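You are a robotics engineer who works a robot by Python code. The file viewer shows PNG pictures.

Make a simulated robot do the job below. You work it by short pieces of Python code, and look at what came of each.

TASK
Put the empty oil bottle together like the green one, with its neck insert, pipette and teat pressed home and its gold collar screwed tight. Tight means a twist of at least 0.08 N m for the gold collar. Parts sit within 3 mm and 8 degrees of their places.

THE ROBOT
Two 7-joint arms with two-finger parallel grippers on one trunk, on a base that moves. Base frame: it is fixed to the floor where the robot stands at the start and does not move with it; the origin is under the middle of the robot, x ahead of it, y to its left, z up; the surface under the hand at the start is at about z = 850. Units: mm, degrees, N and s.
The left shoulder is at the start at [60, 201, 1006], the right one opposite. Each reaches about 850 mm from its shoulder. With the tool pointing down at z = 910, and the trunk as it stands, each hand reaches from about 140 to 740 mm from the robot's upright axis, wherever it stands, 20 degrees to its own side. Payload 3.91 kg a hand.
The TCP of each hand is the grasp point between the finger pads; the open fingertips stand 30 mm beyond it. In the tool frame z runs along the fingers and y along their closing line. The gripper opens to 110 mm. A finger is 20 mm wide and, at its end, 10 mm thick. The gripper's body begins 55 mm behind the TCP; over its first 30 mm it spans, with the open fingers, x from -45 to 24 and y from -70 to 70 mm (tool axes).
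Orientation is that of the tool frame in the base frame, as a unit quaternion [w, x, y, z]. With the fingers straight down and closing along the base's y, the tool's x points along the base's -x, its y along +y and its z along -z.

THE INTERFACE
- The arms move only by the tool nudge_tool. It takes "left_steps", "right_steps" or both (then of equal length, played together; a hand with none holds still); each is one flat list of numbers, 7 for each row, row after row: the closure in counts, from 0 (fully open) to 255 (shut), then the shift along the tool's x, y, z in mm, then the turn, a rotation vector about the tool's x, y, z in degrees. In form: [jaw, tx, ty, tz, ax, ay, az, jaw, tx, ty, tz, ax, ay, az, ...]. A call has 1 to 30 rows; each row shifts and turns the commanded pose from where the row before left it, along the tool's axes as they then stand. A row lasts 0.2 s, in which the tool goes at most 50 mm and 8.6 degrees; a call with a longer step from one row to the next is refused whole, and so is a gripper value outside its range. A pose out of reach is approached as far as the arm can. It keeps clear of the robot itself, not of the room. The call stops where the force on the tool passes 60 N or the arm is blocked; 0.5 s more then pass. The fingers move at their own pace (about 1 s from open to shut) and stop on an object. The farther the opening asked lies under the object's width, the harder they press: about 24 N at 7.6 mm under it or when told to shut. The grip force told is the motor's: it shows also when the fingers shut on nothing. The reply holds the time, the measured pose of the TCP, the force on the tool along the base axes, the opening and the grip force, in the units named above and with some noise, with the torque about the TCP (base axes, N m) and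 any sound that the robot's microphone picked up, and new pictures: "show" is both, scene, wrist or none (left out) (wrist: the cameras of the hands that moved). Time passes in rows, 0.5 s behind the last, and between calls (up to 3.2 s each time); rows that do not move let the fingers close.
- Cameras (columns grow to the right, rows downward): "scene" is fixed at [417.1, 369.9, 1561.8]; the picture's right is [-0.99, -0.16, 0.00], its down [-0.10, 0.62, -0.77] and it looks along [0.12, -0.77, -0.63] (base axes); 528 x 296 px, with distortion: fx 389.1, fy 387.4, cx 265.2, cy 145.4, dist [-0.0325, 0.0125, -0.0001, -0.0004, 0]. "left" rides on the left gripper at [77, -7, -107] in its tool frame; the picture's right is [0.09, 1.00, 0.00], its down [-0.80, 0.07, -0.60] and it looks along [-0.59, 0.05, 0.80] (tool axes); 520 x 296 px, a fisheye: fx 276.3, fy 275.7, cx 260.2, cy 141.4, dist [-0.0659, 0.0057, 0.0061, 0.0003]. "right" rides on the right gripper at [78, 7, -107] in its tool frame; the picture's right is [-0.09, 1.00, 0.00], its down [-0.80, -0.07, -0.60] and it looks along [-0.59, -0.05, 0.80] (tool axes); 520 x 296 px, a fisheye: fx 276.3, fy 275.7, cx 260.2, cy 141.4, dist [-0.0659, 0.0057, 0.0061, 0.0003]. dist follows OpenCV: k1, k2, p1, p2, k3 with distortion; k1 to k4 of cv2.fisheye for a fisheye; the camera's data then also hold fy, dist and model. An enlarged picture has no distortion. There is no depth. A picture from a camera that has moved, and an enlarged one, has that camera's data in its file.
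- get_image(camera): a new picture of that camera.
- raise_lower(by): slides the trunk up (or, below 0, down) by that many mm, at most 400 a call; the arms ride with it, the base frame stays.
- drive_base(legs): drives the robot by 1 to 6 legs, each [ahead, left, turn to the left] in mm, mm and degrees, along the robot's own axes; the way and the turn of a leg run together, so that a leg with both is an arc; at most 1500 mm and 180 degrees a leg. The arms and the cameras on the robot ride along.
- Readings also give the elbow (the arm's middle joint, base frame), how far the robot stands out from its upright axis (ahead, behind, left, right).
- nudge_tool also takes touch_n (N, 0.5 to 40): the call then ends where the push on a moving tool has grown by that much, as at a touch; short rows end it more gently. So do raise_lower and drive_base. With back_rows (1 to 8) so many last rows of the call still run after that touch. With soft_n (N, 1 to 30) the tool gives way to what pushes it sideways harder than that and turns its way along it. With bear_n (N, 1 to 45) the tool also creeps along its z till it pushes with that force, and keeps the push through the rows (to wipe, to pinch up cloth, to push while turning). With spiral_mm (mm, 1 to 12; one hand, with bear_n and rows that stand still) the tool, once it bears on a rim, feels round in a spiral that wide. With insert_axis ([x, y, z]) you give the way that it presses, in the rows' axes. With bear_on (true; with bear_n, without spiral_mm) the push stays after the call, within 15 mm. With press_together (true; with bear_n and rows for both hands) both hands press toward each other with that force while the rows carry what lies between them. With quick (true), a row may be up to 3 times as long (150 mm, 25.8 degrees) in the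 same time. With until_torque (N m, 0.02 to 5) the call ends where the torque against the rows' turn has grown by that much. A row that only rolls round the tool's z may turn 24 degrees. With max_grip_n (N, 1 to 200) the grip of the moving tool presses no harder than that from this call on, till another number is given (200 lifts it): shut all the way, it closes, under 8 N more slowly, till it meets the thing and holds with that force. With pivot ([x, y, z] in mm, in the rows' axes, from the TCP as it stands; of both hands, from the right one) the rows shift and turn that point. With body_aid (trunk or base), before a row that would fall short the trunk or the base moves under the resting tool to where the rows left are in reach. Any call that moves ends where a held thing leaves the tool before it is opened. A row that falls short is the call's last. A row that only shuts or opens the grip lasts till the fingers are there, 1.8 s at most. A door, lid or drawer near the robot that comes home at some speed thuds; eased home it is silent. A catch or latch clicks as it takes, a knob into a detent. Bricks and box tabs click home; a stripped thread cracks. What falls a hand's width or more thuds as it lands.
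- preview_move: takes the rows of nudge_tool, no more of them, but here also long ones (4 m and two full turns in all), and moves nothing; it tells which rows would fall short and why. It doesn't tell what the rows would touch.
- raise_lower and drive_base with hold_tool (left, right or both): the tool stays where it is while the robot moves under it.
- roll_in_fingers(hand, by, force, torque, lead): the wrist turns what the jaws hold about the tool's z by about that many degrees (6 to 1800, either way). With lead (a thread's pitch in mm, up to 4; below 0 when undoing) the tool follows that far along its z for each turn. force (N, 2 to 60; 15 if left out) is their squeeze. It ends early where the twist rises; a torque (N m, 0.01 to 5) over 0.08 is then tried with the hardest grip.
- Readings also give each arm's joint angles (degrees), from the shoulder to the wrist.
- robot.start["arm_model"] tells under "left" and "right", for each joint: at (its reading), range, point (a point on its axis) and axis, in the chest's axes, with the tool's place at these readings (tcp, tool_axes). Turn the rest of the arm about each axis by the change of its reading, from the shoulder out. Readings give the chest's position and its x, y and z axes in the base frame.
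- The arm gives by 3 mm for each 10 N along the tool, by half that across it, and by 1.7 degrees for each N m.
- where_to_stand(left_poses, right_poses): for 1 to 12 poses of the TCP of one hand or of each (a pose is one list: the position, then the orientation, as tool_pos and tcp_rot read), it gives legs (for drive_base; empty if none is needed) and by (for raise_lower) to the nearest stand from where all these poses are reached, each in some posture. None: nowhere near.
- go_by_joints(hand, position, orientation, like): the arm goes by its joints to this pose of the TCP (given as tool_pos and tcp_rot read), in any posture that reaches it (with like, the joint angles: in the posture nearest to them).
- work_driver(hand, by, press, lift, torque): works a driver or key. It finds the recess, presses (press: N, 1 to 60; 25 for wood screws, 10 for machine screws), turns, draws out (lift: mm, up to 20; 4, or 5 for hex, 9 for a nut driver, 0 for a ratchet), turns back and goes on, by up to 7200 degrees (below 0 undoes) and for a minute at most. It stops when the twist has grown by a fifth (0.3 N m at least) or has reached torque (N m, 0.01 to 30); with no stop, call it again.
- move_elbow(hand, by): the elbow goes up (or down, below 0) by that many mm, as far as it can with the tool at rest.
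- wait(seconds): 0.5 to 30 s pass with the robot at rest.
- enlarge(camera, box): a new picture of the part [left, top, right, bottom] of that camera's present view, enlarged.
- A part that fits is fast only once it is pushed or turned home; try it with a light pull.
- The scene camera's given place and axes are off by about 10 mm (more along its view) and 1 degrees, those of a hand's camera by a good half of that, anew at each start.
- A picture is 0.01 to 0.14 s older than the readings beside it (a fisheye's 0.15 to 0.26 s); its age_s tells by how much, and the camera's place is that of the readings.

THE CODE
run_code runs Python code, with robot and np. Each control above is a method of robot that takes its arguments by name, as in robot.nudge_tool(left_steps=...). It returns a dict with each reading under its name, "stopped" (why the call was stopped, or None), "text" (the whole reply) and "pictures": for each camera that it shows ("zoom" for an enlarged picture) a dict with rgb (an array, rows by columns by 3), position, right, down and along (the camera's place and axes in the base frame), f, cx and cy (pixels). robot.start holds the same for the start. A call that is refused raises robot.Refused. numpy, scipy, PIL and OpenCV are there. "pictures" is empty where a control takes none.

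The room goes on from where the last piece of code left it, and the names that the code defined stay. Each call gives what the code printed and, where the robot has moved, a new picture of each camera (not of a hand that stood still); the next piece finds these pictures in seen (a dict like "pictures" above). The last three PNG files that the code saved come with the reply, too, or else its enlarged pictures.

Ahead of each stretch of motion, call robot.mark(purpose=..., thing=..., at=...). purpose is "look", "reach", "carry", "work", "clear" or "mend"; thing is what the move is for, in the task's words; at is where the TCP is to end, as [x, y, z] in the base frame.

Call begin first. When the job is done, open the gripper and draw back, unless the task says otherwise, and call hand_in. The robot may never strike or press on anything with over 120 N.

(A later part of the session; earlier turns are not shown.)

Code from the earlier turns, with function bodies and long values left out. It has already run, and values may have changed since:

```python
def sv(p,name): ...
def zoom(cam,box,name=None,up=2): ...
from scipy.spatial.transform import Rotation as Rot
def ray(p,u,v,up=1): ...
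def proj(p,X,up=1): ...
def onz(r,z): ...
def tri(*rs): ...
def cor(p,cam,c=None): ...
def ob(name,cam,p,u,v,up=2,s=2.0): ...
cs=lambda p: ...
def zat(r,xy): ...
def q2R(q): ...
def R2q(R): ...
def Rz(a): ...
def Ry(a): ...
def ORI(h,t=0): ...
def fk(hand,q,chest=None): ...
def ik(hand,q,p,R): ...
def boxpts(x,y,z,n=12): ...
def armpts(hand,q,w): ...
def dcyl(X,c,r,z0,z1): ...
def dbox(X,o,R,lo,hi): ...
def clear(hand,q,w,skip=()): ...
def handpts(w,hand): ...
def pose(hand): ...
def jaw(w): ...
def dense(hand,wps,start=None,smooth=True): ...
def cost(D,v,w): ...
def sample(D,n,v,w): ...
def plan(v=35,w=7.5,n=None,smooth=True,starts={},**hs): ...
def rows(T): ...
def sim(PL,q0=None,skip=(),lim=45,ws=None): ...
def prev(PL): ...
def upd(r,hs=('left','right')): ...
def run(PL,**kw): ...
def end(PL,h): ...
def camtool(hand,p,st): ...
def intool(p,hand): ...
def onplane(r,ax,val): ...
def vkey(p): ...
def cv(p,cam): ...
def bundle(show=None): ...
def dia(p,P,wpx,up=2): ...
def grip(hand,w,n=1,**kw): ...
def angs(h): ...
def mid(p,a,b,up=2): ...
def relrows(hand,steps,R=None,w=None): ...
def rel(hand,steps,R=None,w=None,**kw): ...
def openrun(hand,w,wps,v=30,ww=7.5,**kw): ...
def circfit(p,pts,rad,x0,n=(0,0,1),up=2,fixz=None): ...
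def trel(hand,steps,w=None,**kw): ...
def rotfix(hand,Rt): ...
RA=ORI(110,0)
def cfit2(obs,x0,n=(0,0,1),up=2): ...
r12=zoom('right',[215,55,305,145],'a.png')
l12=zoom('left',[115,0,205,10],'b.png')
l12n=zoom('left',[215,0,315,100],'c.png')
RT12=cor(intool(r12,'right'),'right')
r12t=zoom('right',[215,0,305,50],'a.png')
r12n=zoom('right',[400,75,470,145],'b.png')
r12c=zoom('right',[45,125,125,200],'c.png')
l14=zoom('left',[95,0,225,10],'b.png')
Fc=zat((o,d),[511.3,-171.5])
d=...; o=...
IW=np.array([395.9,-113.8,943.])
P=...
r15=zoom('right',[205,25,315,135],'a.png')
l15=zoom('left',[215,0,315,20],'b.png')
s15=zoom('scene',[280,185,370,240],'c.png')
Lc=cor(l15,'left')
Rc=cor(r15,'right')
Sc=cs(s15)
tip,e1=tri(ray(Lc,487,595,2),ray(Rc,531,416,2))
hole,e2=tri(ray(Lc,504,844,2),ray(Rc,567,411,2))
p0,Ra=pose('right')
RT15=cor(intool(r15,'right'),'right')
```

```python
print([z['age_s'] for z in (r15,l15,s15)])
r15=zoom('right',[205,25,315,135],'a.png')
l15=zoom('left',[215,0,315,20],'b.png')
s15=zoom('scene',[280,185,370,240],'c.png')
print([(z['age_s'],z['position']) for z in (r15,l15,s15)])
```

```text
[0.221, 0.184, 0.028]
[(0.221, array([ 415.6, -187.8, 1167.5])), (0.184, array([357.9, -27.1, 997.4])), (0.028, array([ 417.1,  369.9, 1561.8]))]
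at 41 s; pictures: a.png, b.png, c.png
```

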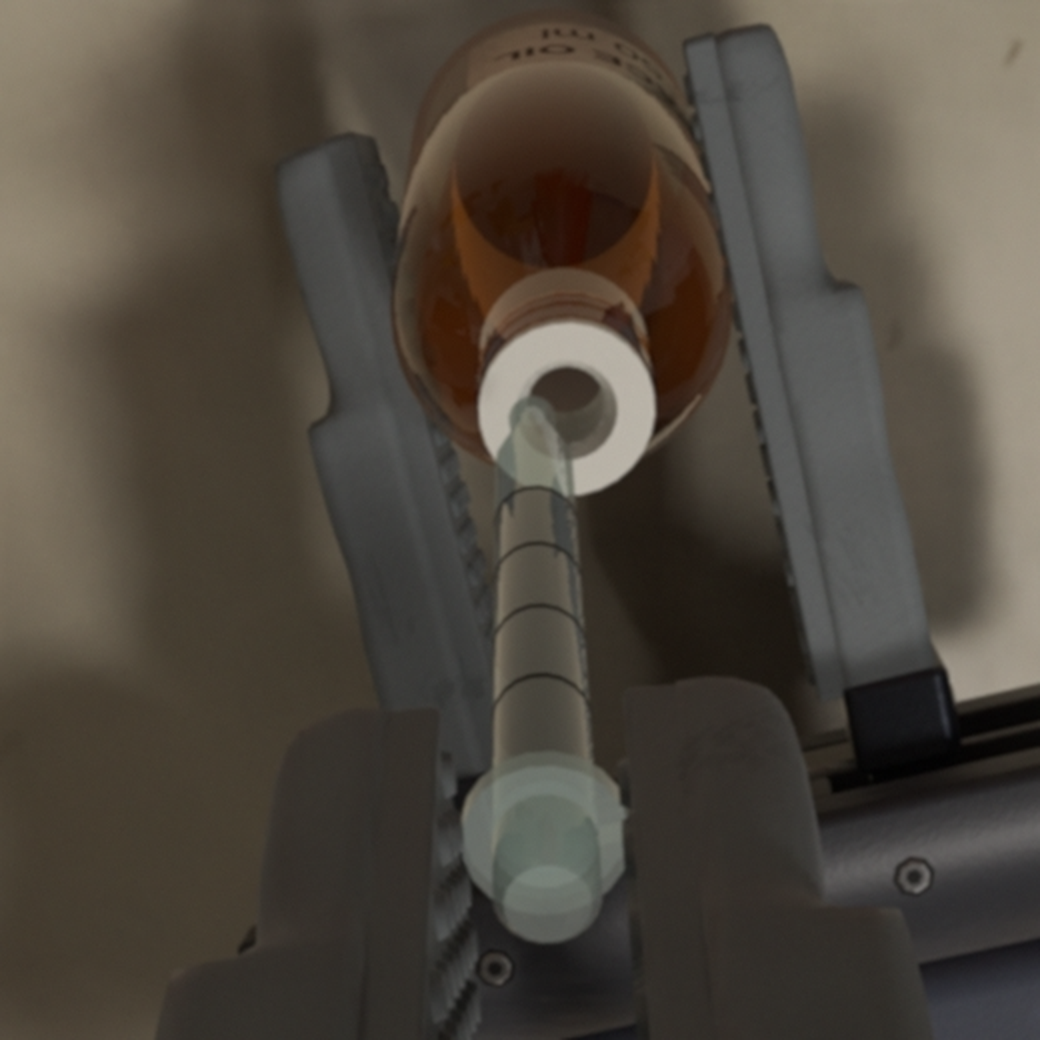

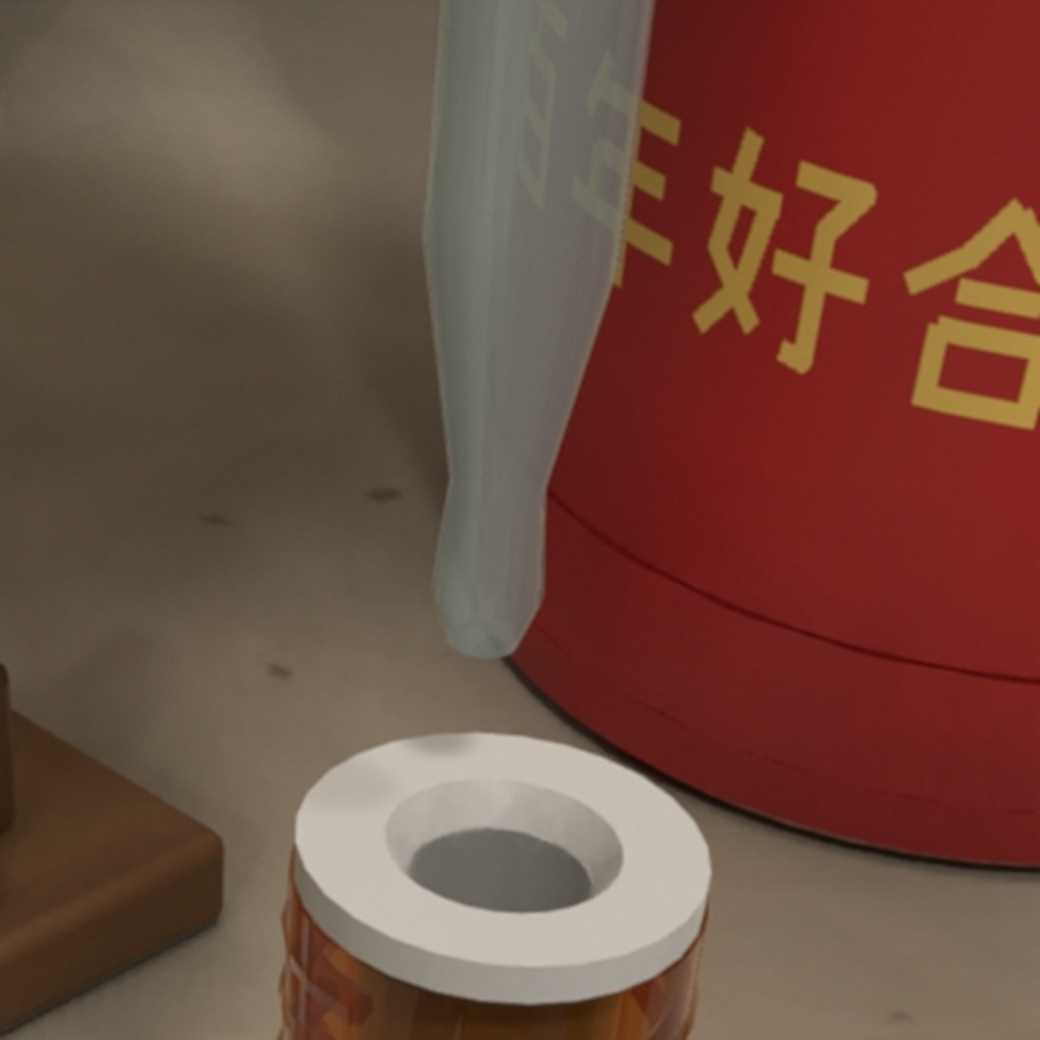

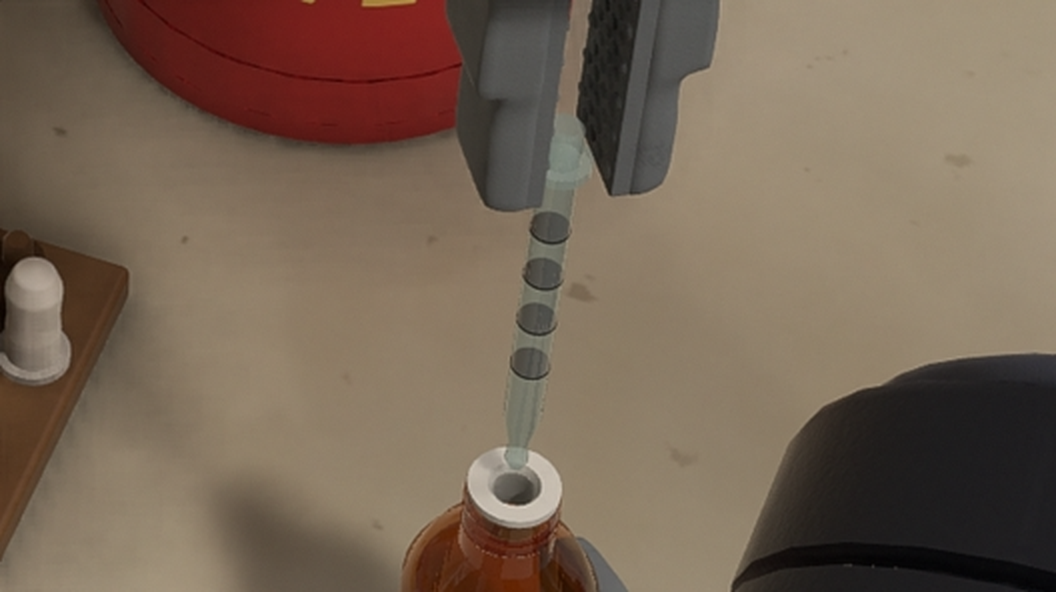

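```python
r=robot.wait(seconds=0.5); upd(r); print(angs('right'))
r15=zoom('right',[205,25,315,135],'a.png')
l15=zoom('left',[215,0,315,20],'b.png')
s15=zoom('scene',[280,185,370,240],'c.png')
```

```text
t 41.8 stopped: None chest [2.1, -0.1, 1066.4]
  left [390.1, -101.4, 892.4] F [-0.7, 0.3, 3.6] T [0.03, -0.02, 0.03] w 36.1 g 23.3 q [-17.  63.   2. 126. 145.  63. -19.] elb [ 346.  172. 1241.]
  right [396.2, -112.9, 1060.6] F [-0.5, -0.8, 0.1] T [0.0, 0.03, 0.01] w 10.3 g 13.7 q [-13.  18.  14. 104. -24.  70. -73.] elb [ 164. -290. 1378.]
   left_mean force [-0.86, 0.05, 3.53]
   right_mean force [-0.38, -0.07, 0.1]
{'head': 110.04, 'z': [0.001, -0.0056, -1.0], 'ytilt': 0.06, 'tilt': 0.32}
at 42 s; pictures: scene, a.png, b.png, c.png
```

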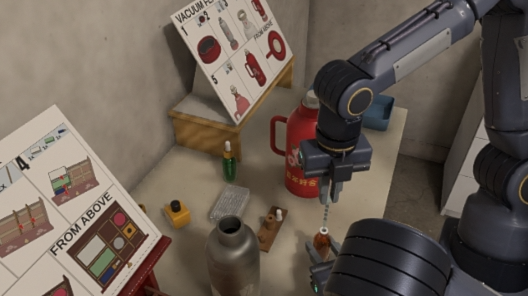

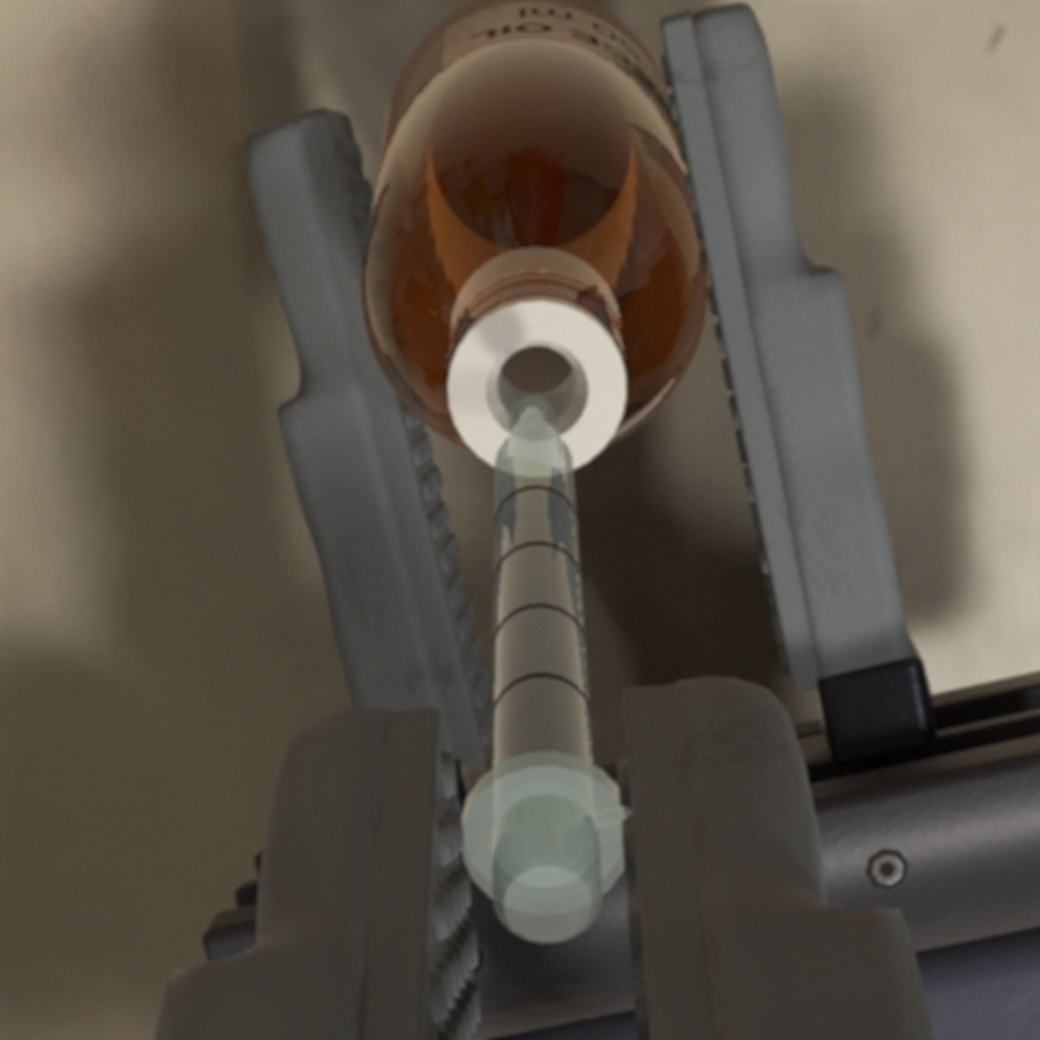

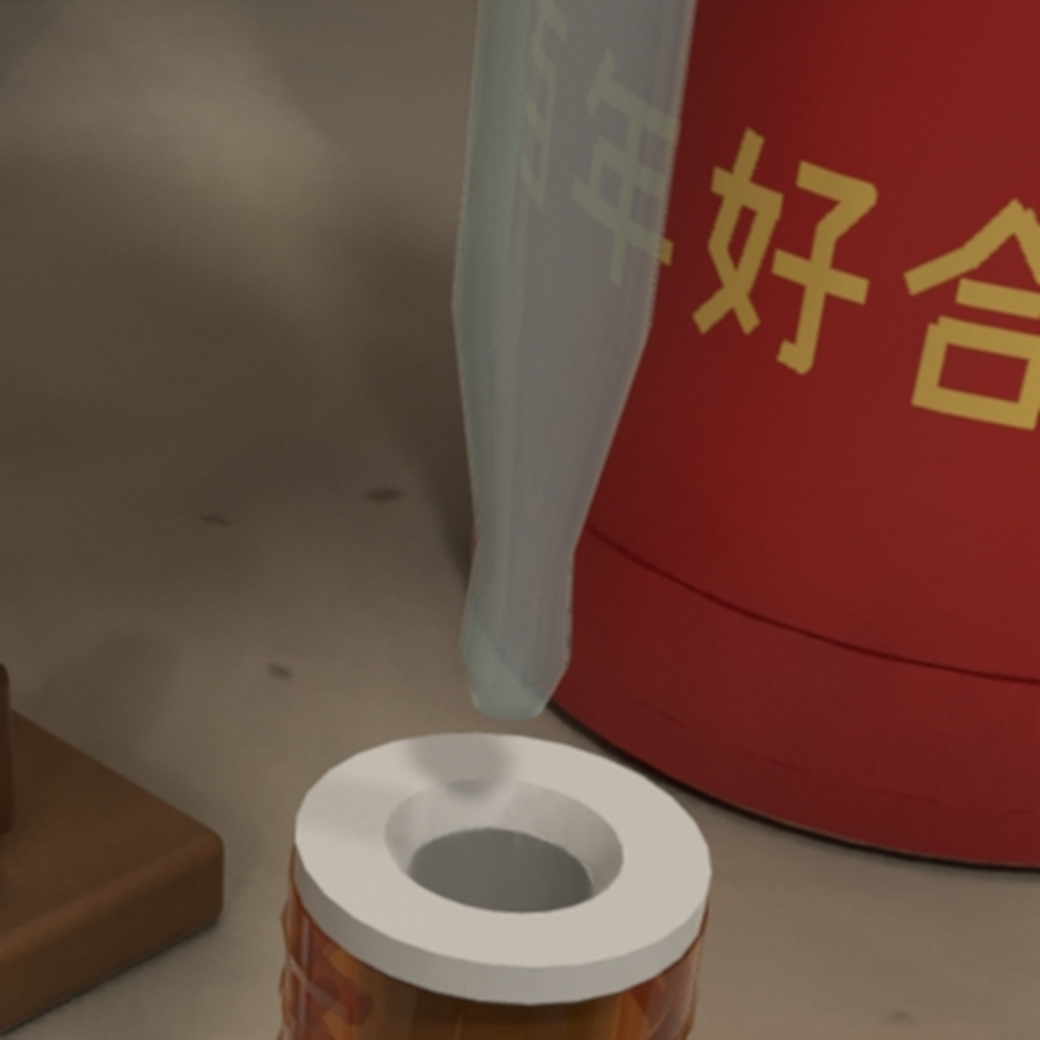

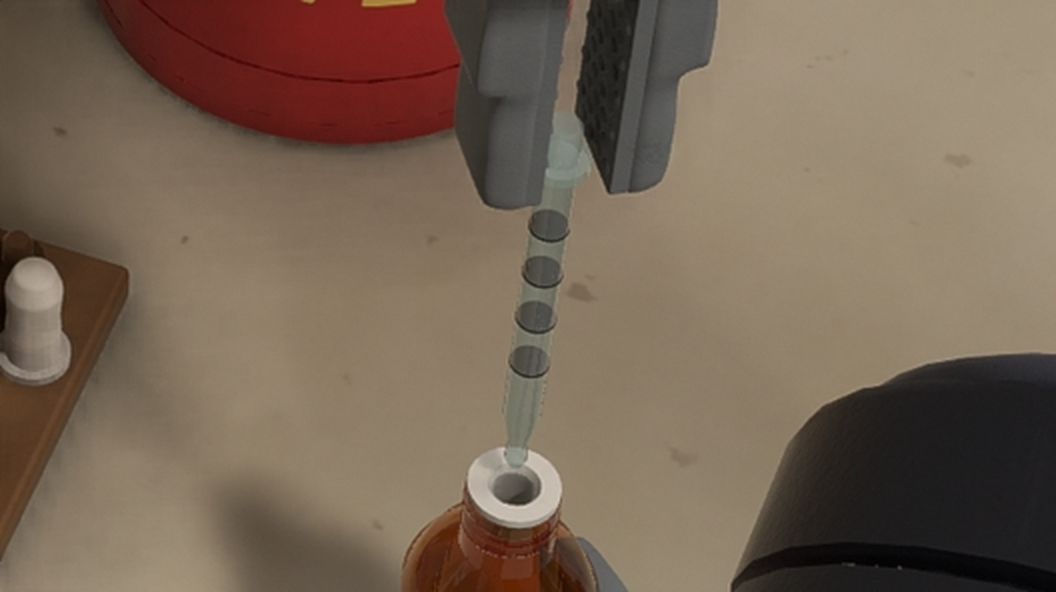

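```python
Lc=cor(l15,'left');Rc=cor(r15,'right');Sc=cs(s15)
tip,e1=tri(ray(Lc,515,655,2),ray(Rc,531,416,2)); hole,e2=tri(ray(Lc,504,844,2),ray(Rc,537,389,2))
p0,Ra=pose('right'); off=tip-hole; print(tip,hole,off,Ra.T@(hole-p0))
ax=Ra@np.array([-0.07,-0.73,80.7]); ax/=np.linalg.norm(ax); print('axis',ax.round(4).tolist())
fix=np.degrees(np.cross(ax,[0,0,-1])); ft=Ra.T@fix; print('rot fix tool',ft)
# TCP shift so that flange ends over the hole
sh=-off+ax*107; sh[2]=0; st=Ra.T@sh; print(sh,st)
if np.linalg.norm(off[:2])<1.5:
    robot.mark(purpose='carry',thing='pipette',at=list(map(float,IW+[0,0,31])))
    R1=Rot.from_rotvec(np.radians(fix)).as_matrix()@Ra; dn=R1.T@np.array([0,0,-1.])
    steps=[list(st+dn*2)+list(ft)]+[list(dn*s) for s in [3,4]+[5]*13+[3,2]]
    r=trel('right',steps,touch_n=3.5)
    r=robot.wait(seconds=0.5); upd(r); print(angs('right'))
    r16=zoom('right',[215,55,305,145],'a.png')
    l16=zoom('left',[195,0,335,110],'b.png')
```

```text
[ 397.08 -112.72  951.4 ] [ 396.55 -112.74  943.7 ] [0.53 0.02 7.7 ] [ -0.68  -0.5  116.9 ]
axis [0.0092, -0.0017, -1.0]
rot fix tool [-0.46 -0.27 -0.  ]
[ 0.45 -0.2   0.  ] [ 0.34 -0.35  0.  ]
t 45.7 stopped: None chest [2.2, -0.1, 1066.4]
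  left [390.1, -101.4, 892.4] F [-0.8, -0.1, 3.6] T [0.01, -0.08, -0.01] w 36.1 g 24.1 q [-17.  63.   2. 126. 145.  63. -19.] elb [ 346.  172. 1241.]
  right [395.3, -114.5, 980.9] F [0.4, 0.4, 0.6] T [0.02, -0.02, -0.01] w 10.3 g 13.5 q [-12.  25.  11. 111. -28.  56. -70.] elb [ 201. -278. 1366.]
   right joints allow a turn about the tool's z of [320.0, -130.0]
t 46.2 stopped: None chest [2.2, -0.1, 1066.4]
  left [390.1, -101.4, 892.4] F [-2.1, 0.4, 3.9] T [0.02, -0.02, -0.02] w 36.1 g 23.7 q [-17.  63.   2. 126. 145.  63. -19.] elb [ 346.  172. 1241.]
  right [395.3, -114.6, 980.9] F [-0.1, 0.1, -0.7] T [-0.02, 0.0, -0.01] w 10.3 g 12.9 q [-12.  25.  11. 111. -28.  56. -70.] elb [ 201. -278. 1366.]
   left_mean force [-1.42, 0.01, 3.89]
   right_mean force [0.5, -0.12, -0.36]
{'head': 110.2, 'z': [-0.0106, -0.0048, -0.9999], 'ytilt': 0.67, 'tilt': 0.67}
at 46 s; pictures: scene, right, a.png, b.png
```

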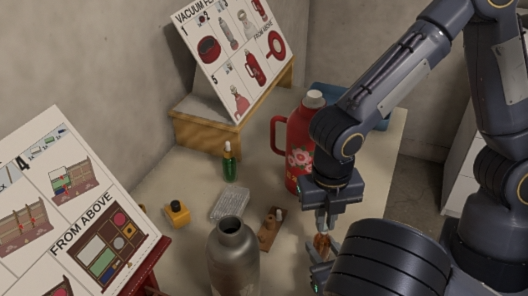

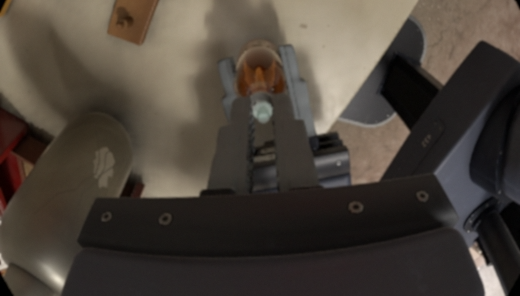

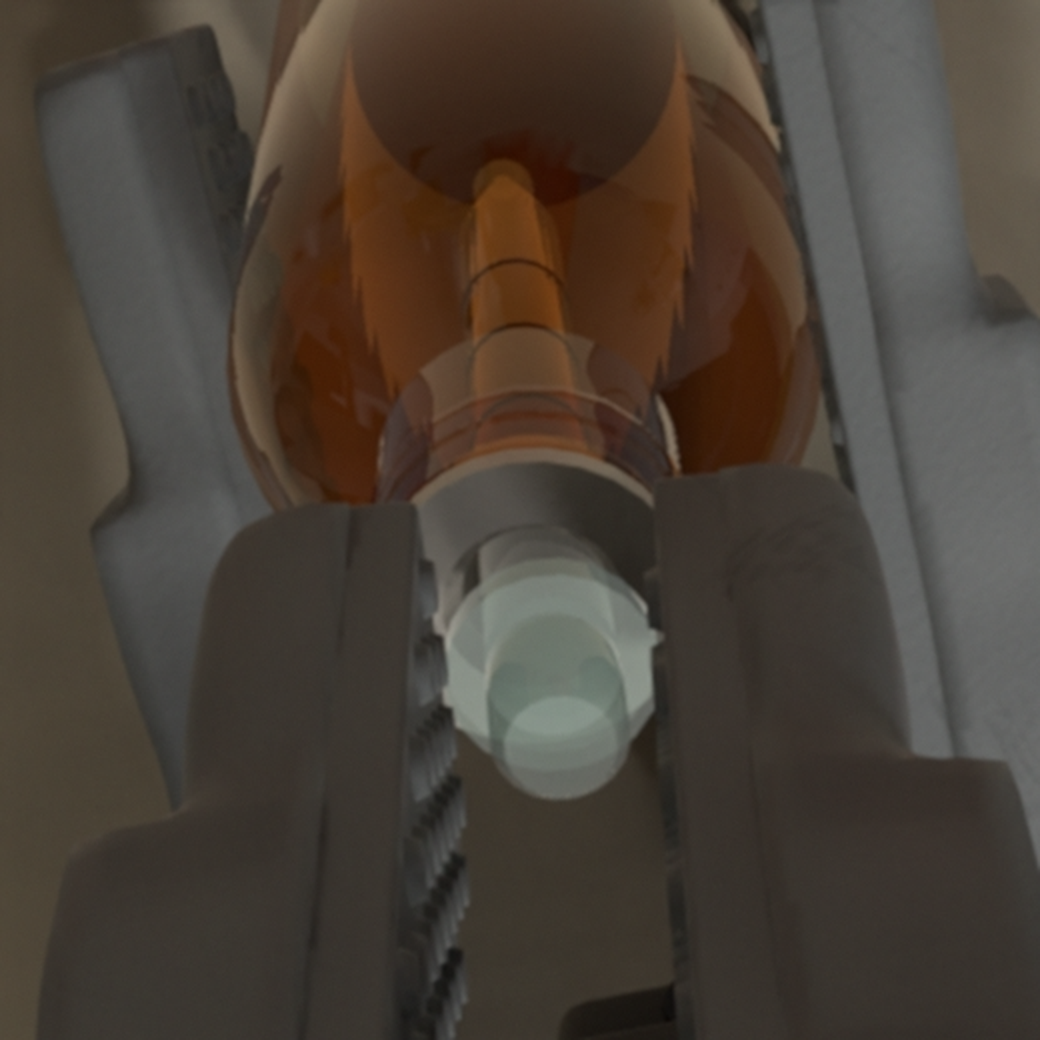

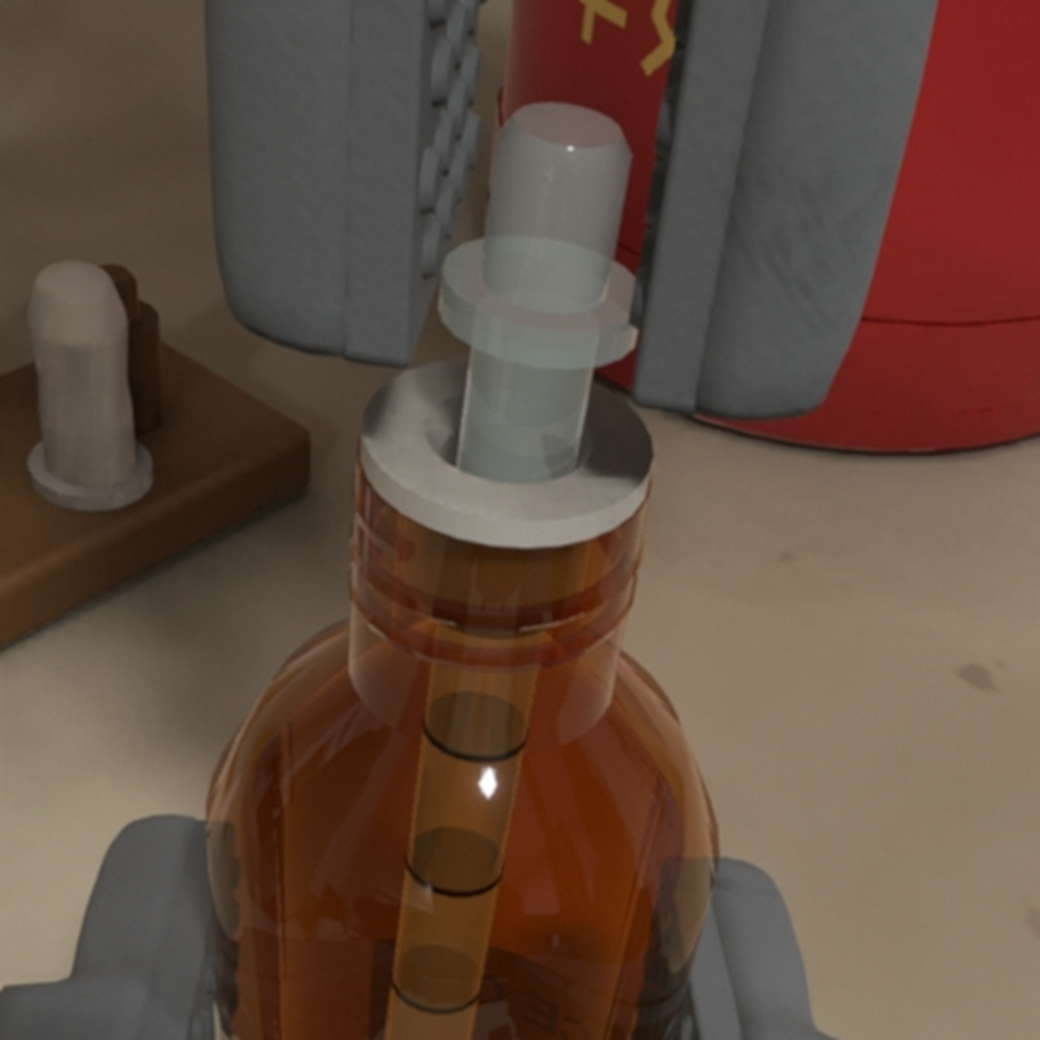

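```python
Lc=cor(l16,'left');Rc=cor(r16,'right'); p0,Ra=pose('right')
fl,e1=tri(ray(Lc,543,284,2),ray(Rc,554,671,2))
hole,e=cfit2([(Lc,[(361,433),(653,455),(520,521),(430,361)]),(Rc,[(532,461),(420,503),(650,503)])],[396,-113,943,8.6]); print(fl,e1,hole,e)
offL=onz(ray(Lc,543,284,2),fl[2])-onz(ray(Lc,507,437,2),hole[2]); offR=onz(ray(Rc,554,671,2),fl[2])-np.r_[circfit(Rc,[(532,461),(420,503),(650,503)],8.6,hole[:3],fixz=hole[2])[0][:2],hole[2]]
print(Ra.T@offL,Ra.T@offR,Ra.T@(fl-hole[:3]))
```

```text
[ 395.53 -113.27  952.67] [0.77, 0.77] [ 395.95 -112.41  943.96    8.47] [-0.51  0.53  0.09 -0.06 -0.09  0.77 -0.73]
[ 0.75  1.05 -8.69] [ 1.08  1.13 -8.69] [ 0.67  0.8  -8.69]
at 46 s; pictures: none, as the robot has not moved
```

```python
robot.mark(purpose='work',thing='pipette',at=list(map(float,IW+[0,0,31])))
r=trel('right',[[-0.8,-1.15,2,0.4,0.1,0],[0,0,2]]+[[0,0,1.0]]*9,touch_n=15)
l17=zoom('left',[195,0,335,110],'b.png')
```

```text
t 48.6 stopped: None chest [1.5, -0.1, 1067.1]
  left [390.1, -101.4, 892.4] F [0.5, 1.1, 3.7] T [0.0, -0.04, -0.04] w 36.1 g 23.2 q [-17.  63.   2. 126. 145.  63. -19.] elb [ 347.  174. 1242.]
  right [396.3, -112.3, 973.2] F [-0.5, -1.5, 12.3] T [-0.03, 0.06, -0.01] w 10.3 g 13.7 q [-12.  26.  11. 112. -29.  54. -69.] elb [ 208. -275. 1363.]
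   right joints allow a turn about the tool's z of [320.0, -130.0]
at 49 s; pictures: scene, right, b.png
```

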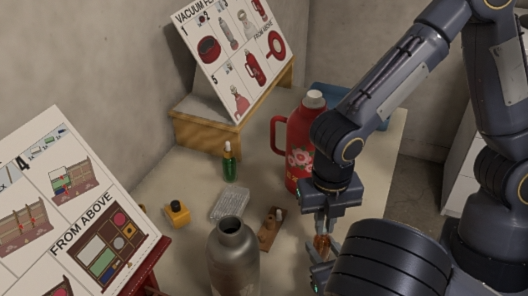

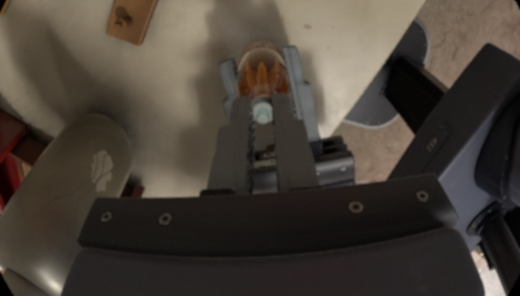

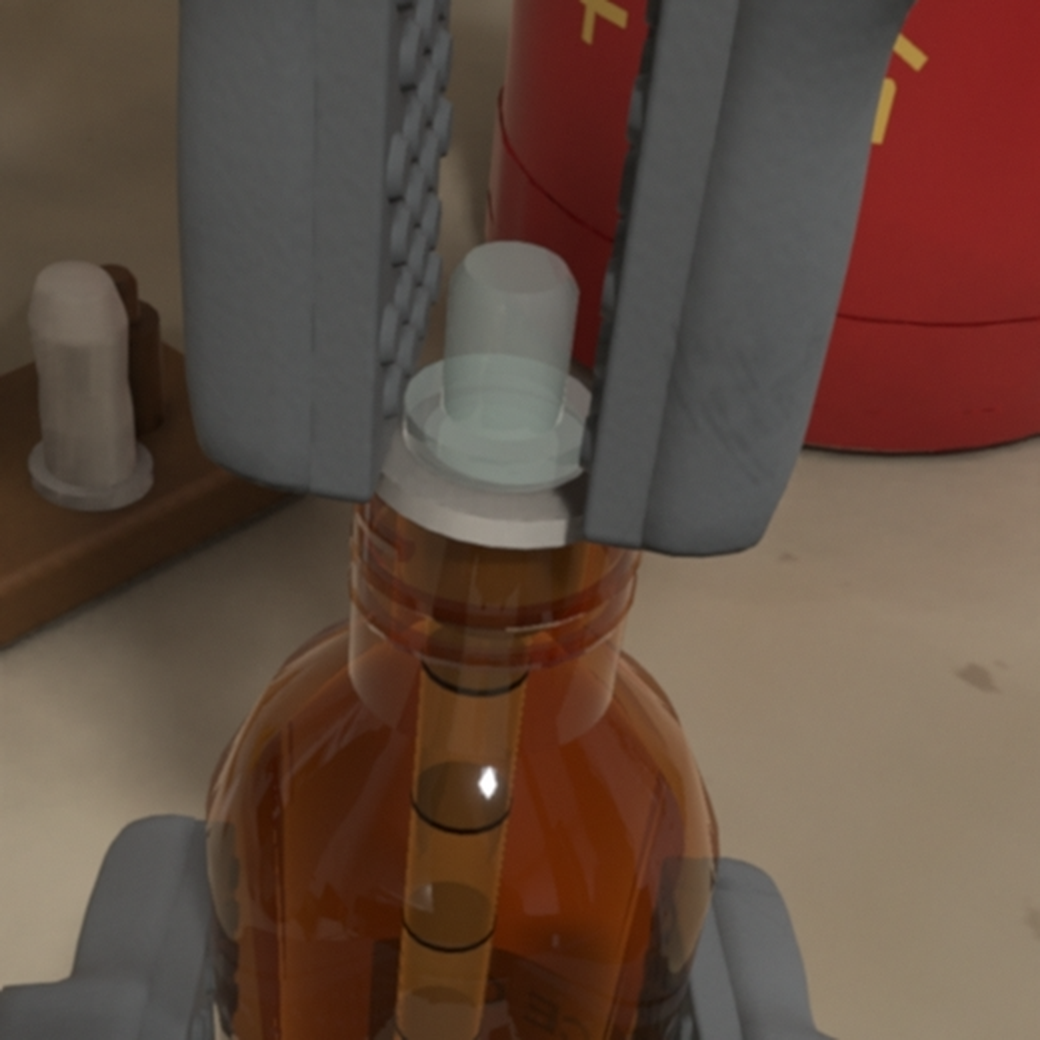

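```python
r=robot.wait(seconds=0.5); upd(r)
r17=zoom('right',[215,55,305,145],'a.png')
l17=zoom('left',[235,10,295,70],'b.png')
l17b=zoom('left',[175,10,345,190],'c.png')
```

```text
t 49.1 stopped: None chest [1.5, -0.1, 1067.0]
  left [390.2, -101.4, 892.4] F [0.6, -1.0, 4.0] T [0.01, -0.03, 0.01] w 36.1 g 23.5 q [-17.  63.   2. 126. 145.  63. -19.] elb [ 347.  174. 1242.]
  right [396.4, -112.3, 973.2] F [-1.7, -0.9, 12.6] T [-0.03, 0.05, 0.02] w 10.3 g 13.6 q [-12.  26.  11. 112. -29.  54. -69.] elb [ 208. -275. 1363.]
   left_mean force [-0.54, 0.11, 4.19]
   right_mean force [-1.58, -0.72, 12.72]
at 49 s; pictures: scene, a.png, b.png, c.png
```

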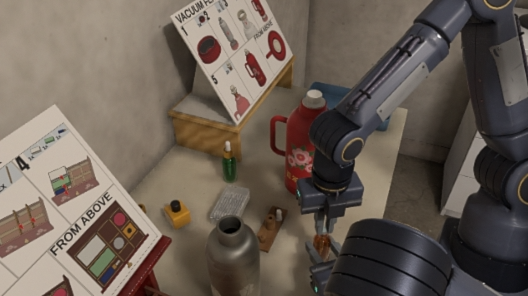

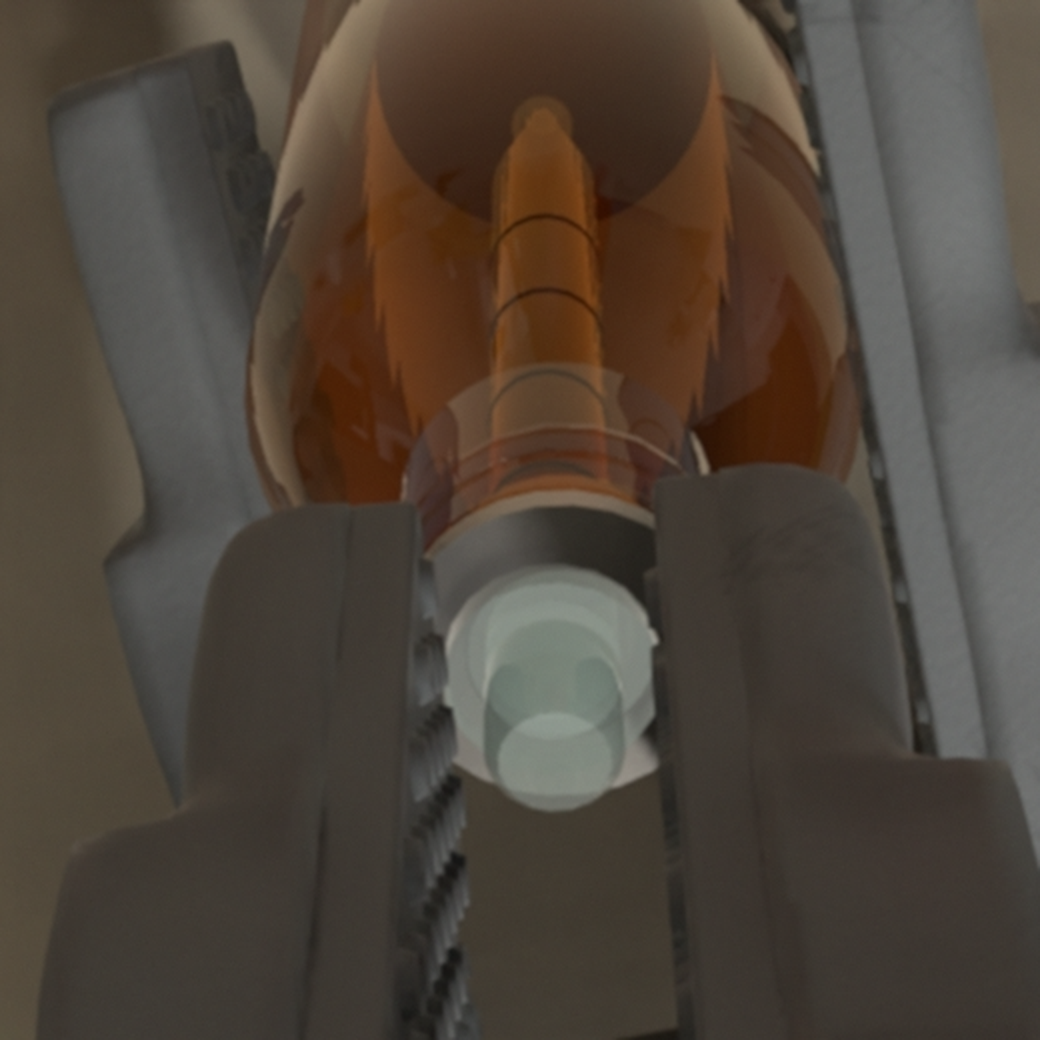

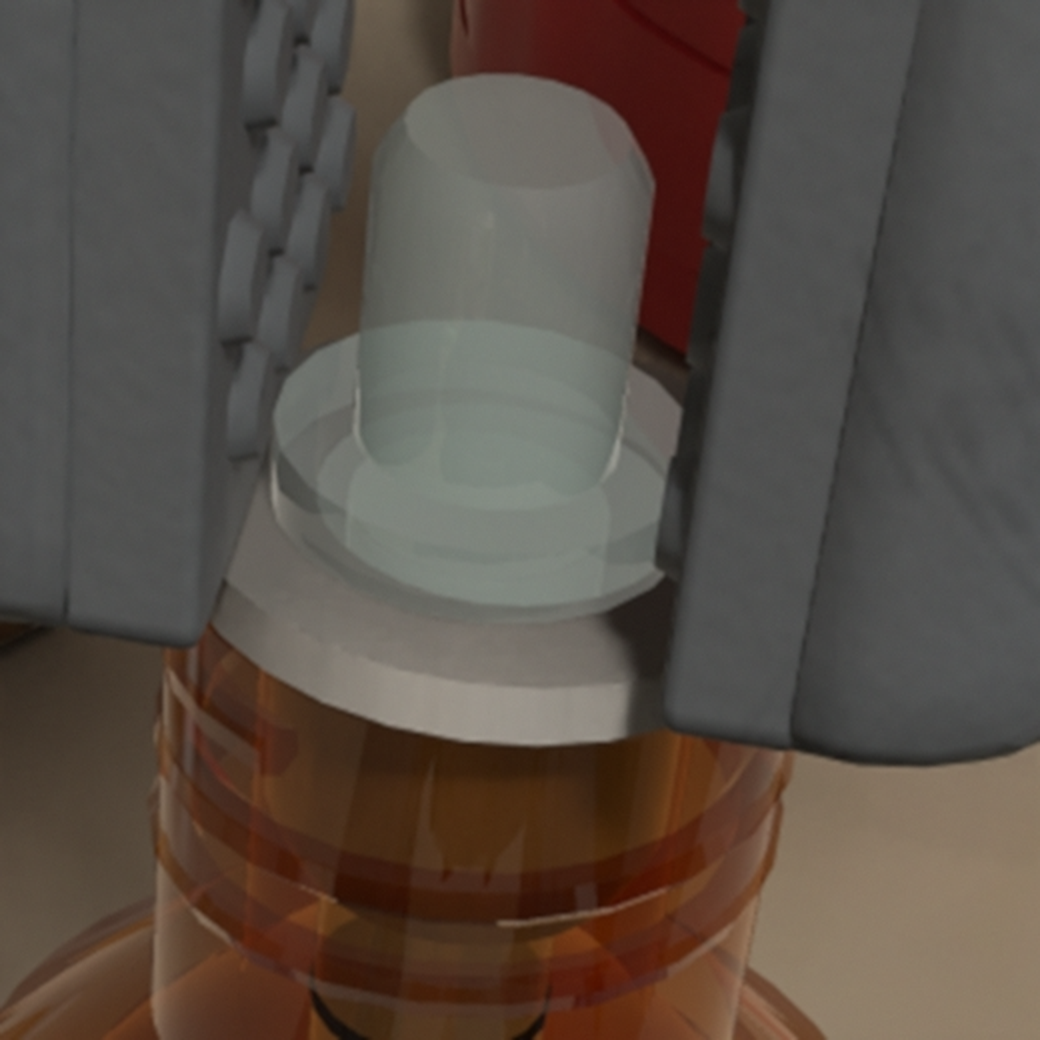

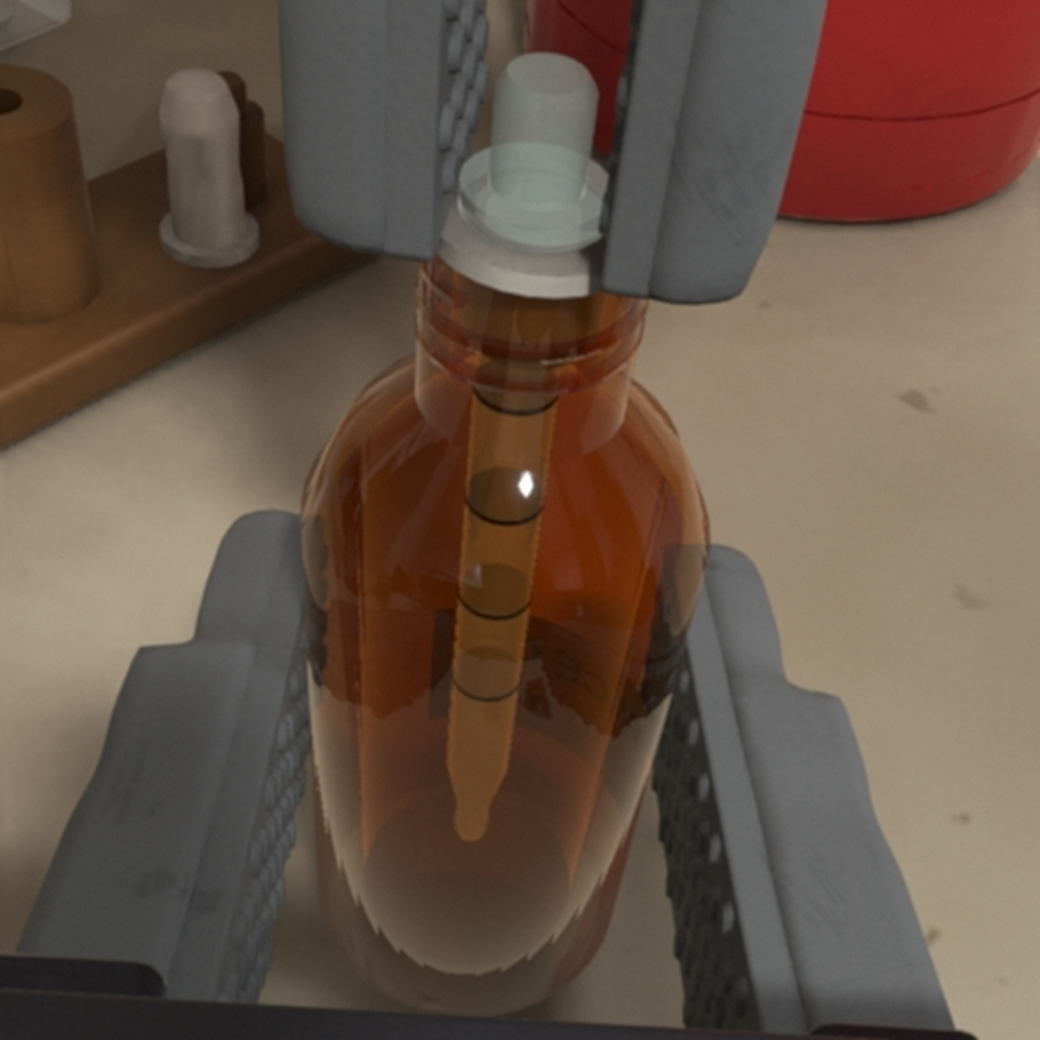

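```python
r=trel('right',[[0,0.15,-2],[0,0.15,-2],[0,0,-1.3],[0,0,0],[0,0,0],[0,0,0]])
l18=zoom('left',[235,10,295,70],'b.png')
```

```text
t 50.4 stopped: None chest [1.6, 0.0, 1065.5]
  left [390.2, -101.4, 892.4] F [-2.1, -0.5, 4.0] T [-0.02, -0.03, 0.01] w 36.1 g 23.9 q [-17.  63.   2. 126. 145.  63. -19.] elb [ 346.  174. 1241.]
  right [396.4, -112.6, 973.3] F [0.0, 1.2, 1.6] T [0.03, -0.05, 0.01] w 10.3 g 13.0 q [-12.  26.  11. 112. -29.  54. -69.] elb [ 208. -275. 1363.]
   left_mean force [-0.28, 0.07, 2.81]
   right_mean force [0.06, 0.06, 1.63]
   right joints allow a turn about the tool's z of [320.0, -130.0]
at 50 s; pictures: scene, b.png
```

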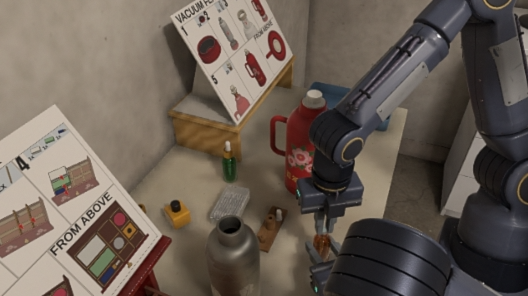

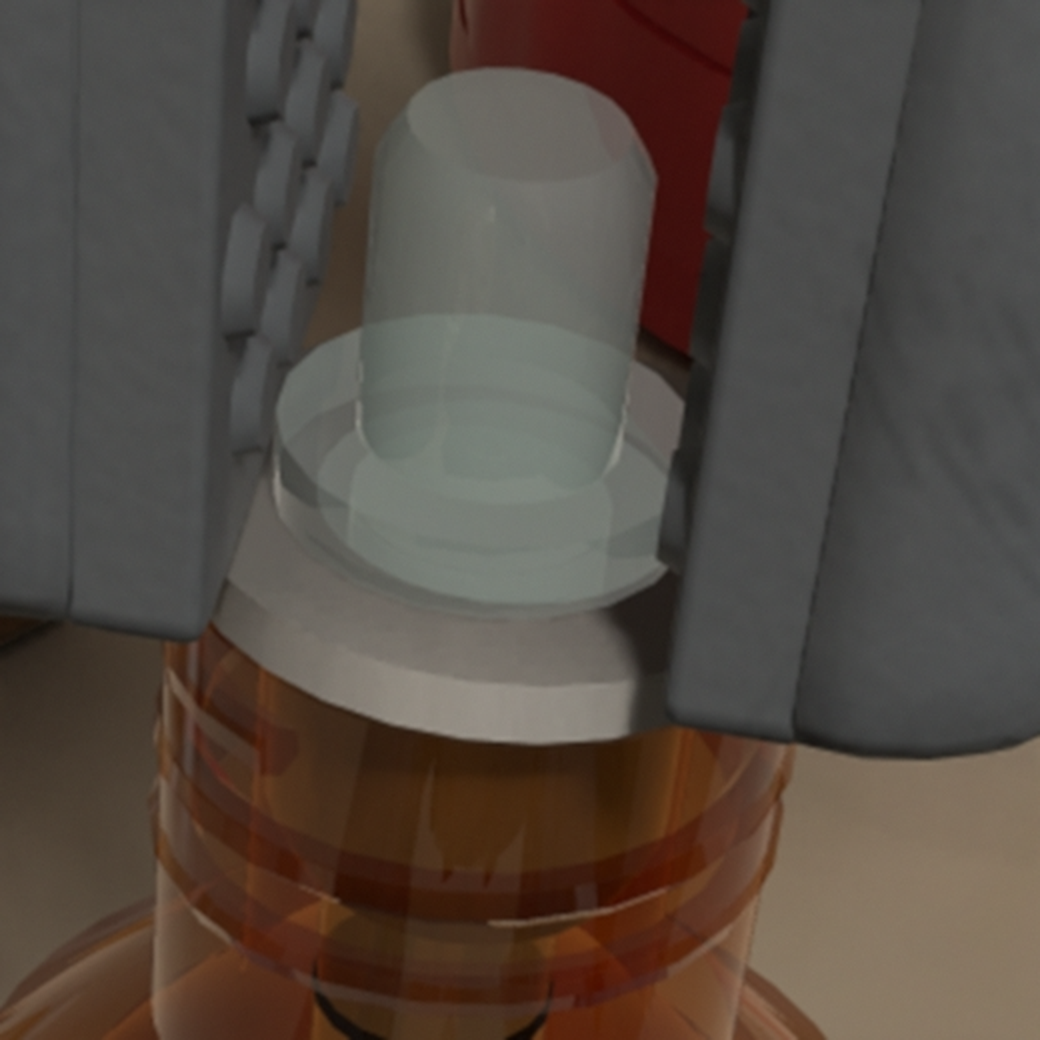

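```python
r=trel('right',[[0,0,-1],[0,0,-1],[0,0,0],[0,0,0],[0,0,0]])
l18=zoom('left',[235,10,295,70],'b.png')
```

```text
t 51.5 stopped: None chest [1.7, 0.0, 1065.5]
  left [390.2, -101.4, 892.4] F [-1.6, 0.6, 2.8] T [-0.01, -0.05, 0.0] w 36.1 g 23.7 q [-17.  63.   2. 126. 145.  63. -19.] elb [ 346.  174. 1241.]
  right [396.2, -111.9, 975.4] F [0.0, -0.5, -0.2] T [-0.03, -0.03, 0.01] w 10.3 g 13.5 q [-12.  26.  11. 112. -29.  55. -69.] elb [ 204. -279. 1364.]
   left_mean force [-0.85, 0.4, 3.13]
   right_mean force [-0.02, 0.08, 0.22]
   right joints allow a turn about the tool's z of [320.0, -130.0]
at 52 s; pictures: scene, b.png
```

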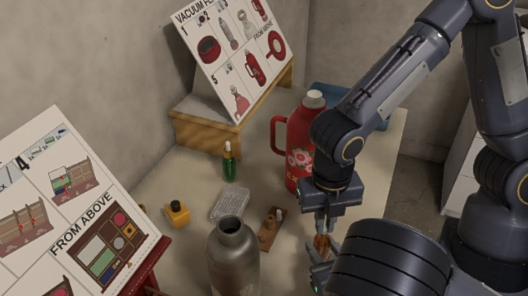

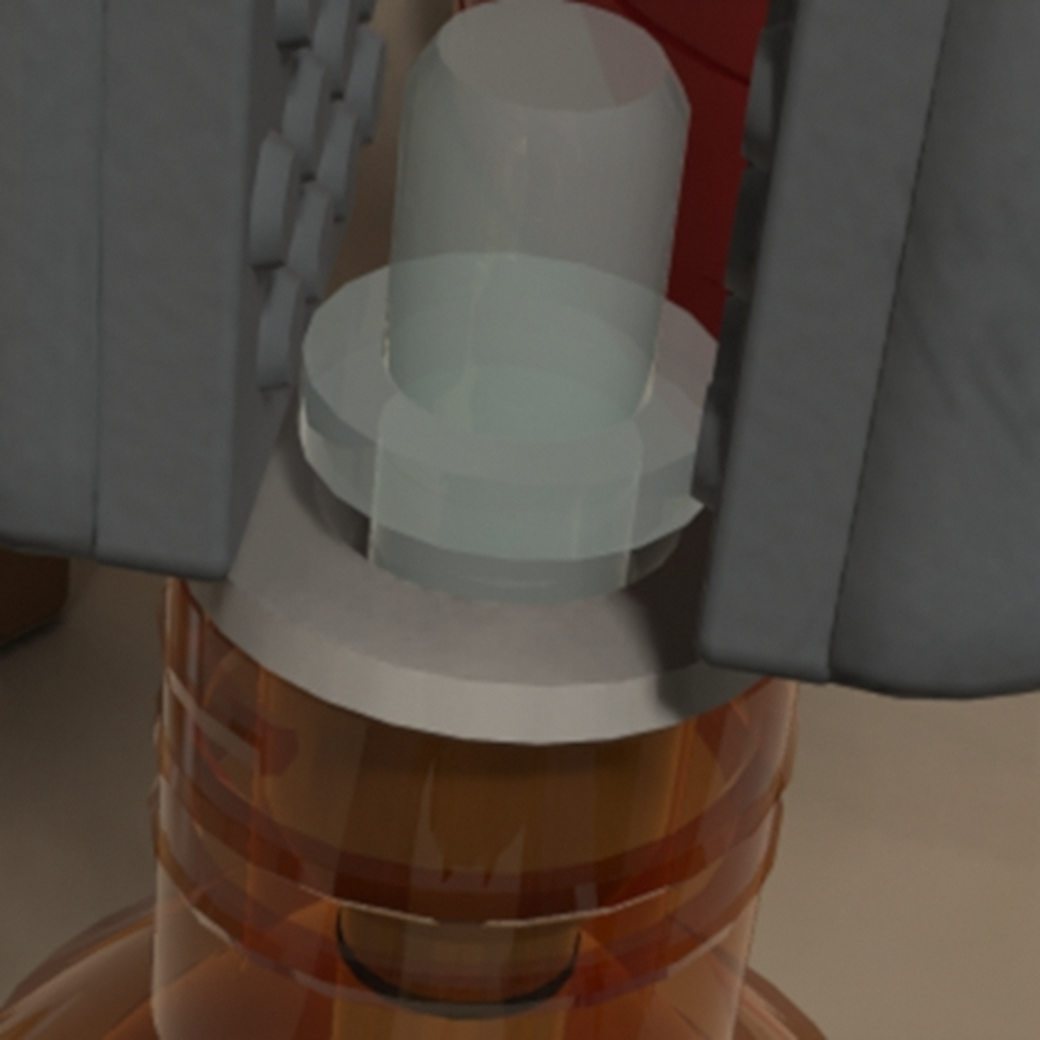

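```python
robot.mark(purpose='work',thing='pipette',at=list(map(float,IW+[0,0,33])))
r=robot.nudge_tool(right_steps=[jaw(14.5),0,0,0,0,0,0, jaw(14.5),0,-0.2,-2.4,0,0,0, jaw(14.5),0,0,0,0,0,0, 255,0,0,0,0,0,0],max_grip_n=15); upd(r)
l19=zoom('left',[235,10,295,70],'b.png'); r19=zoom('right',[215,55,305,145],'a.png')
```

```text
t 54.1 stopped: None chest [1.7, 0.0, 1065.5]
  left [390.2, -101.4, 892.4] F [-1.2, -0.4, 4.3] T [-0.01, -0.04, 0.02] w 36.1 g 24.3 q [-17.  63.   2. 126. 145.  63. -19.] elb [ 346.  174. 1241.]
  right [396.1, -111.4, 977.4] F [-0.6, 0.3, 0.0] T [0.02, 0.01, -0.01] w 6.2 g 15.1 q [-12.  26.  11. 112. -29.  55. -69.] elb [ 204. -279. 1364.]
   left_mean force [-0.7, 0.36, 3.46]
   right_mean force [0.19, -0.09, -0.08]
   right joints allow a turn about the tool's z of [320.0, -130.0]
at 54 s; pictures: scene, right, b.png, a.png
```

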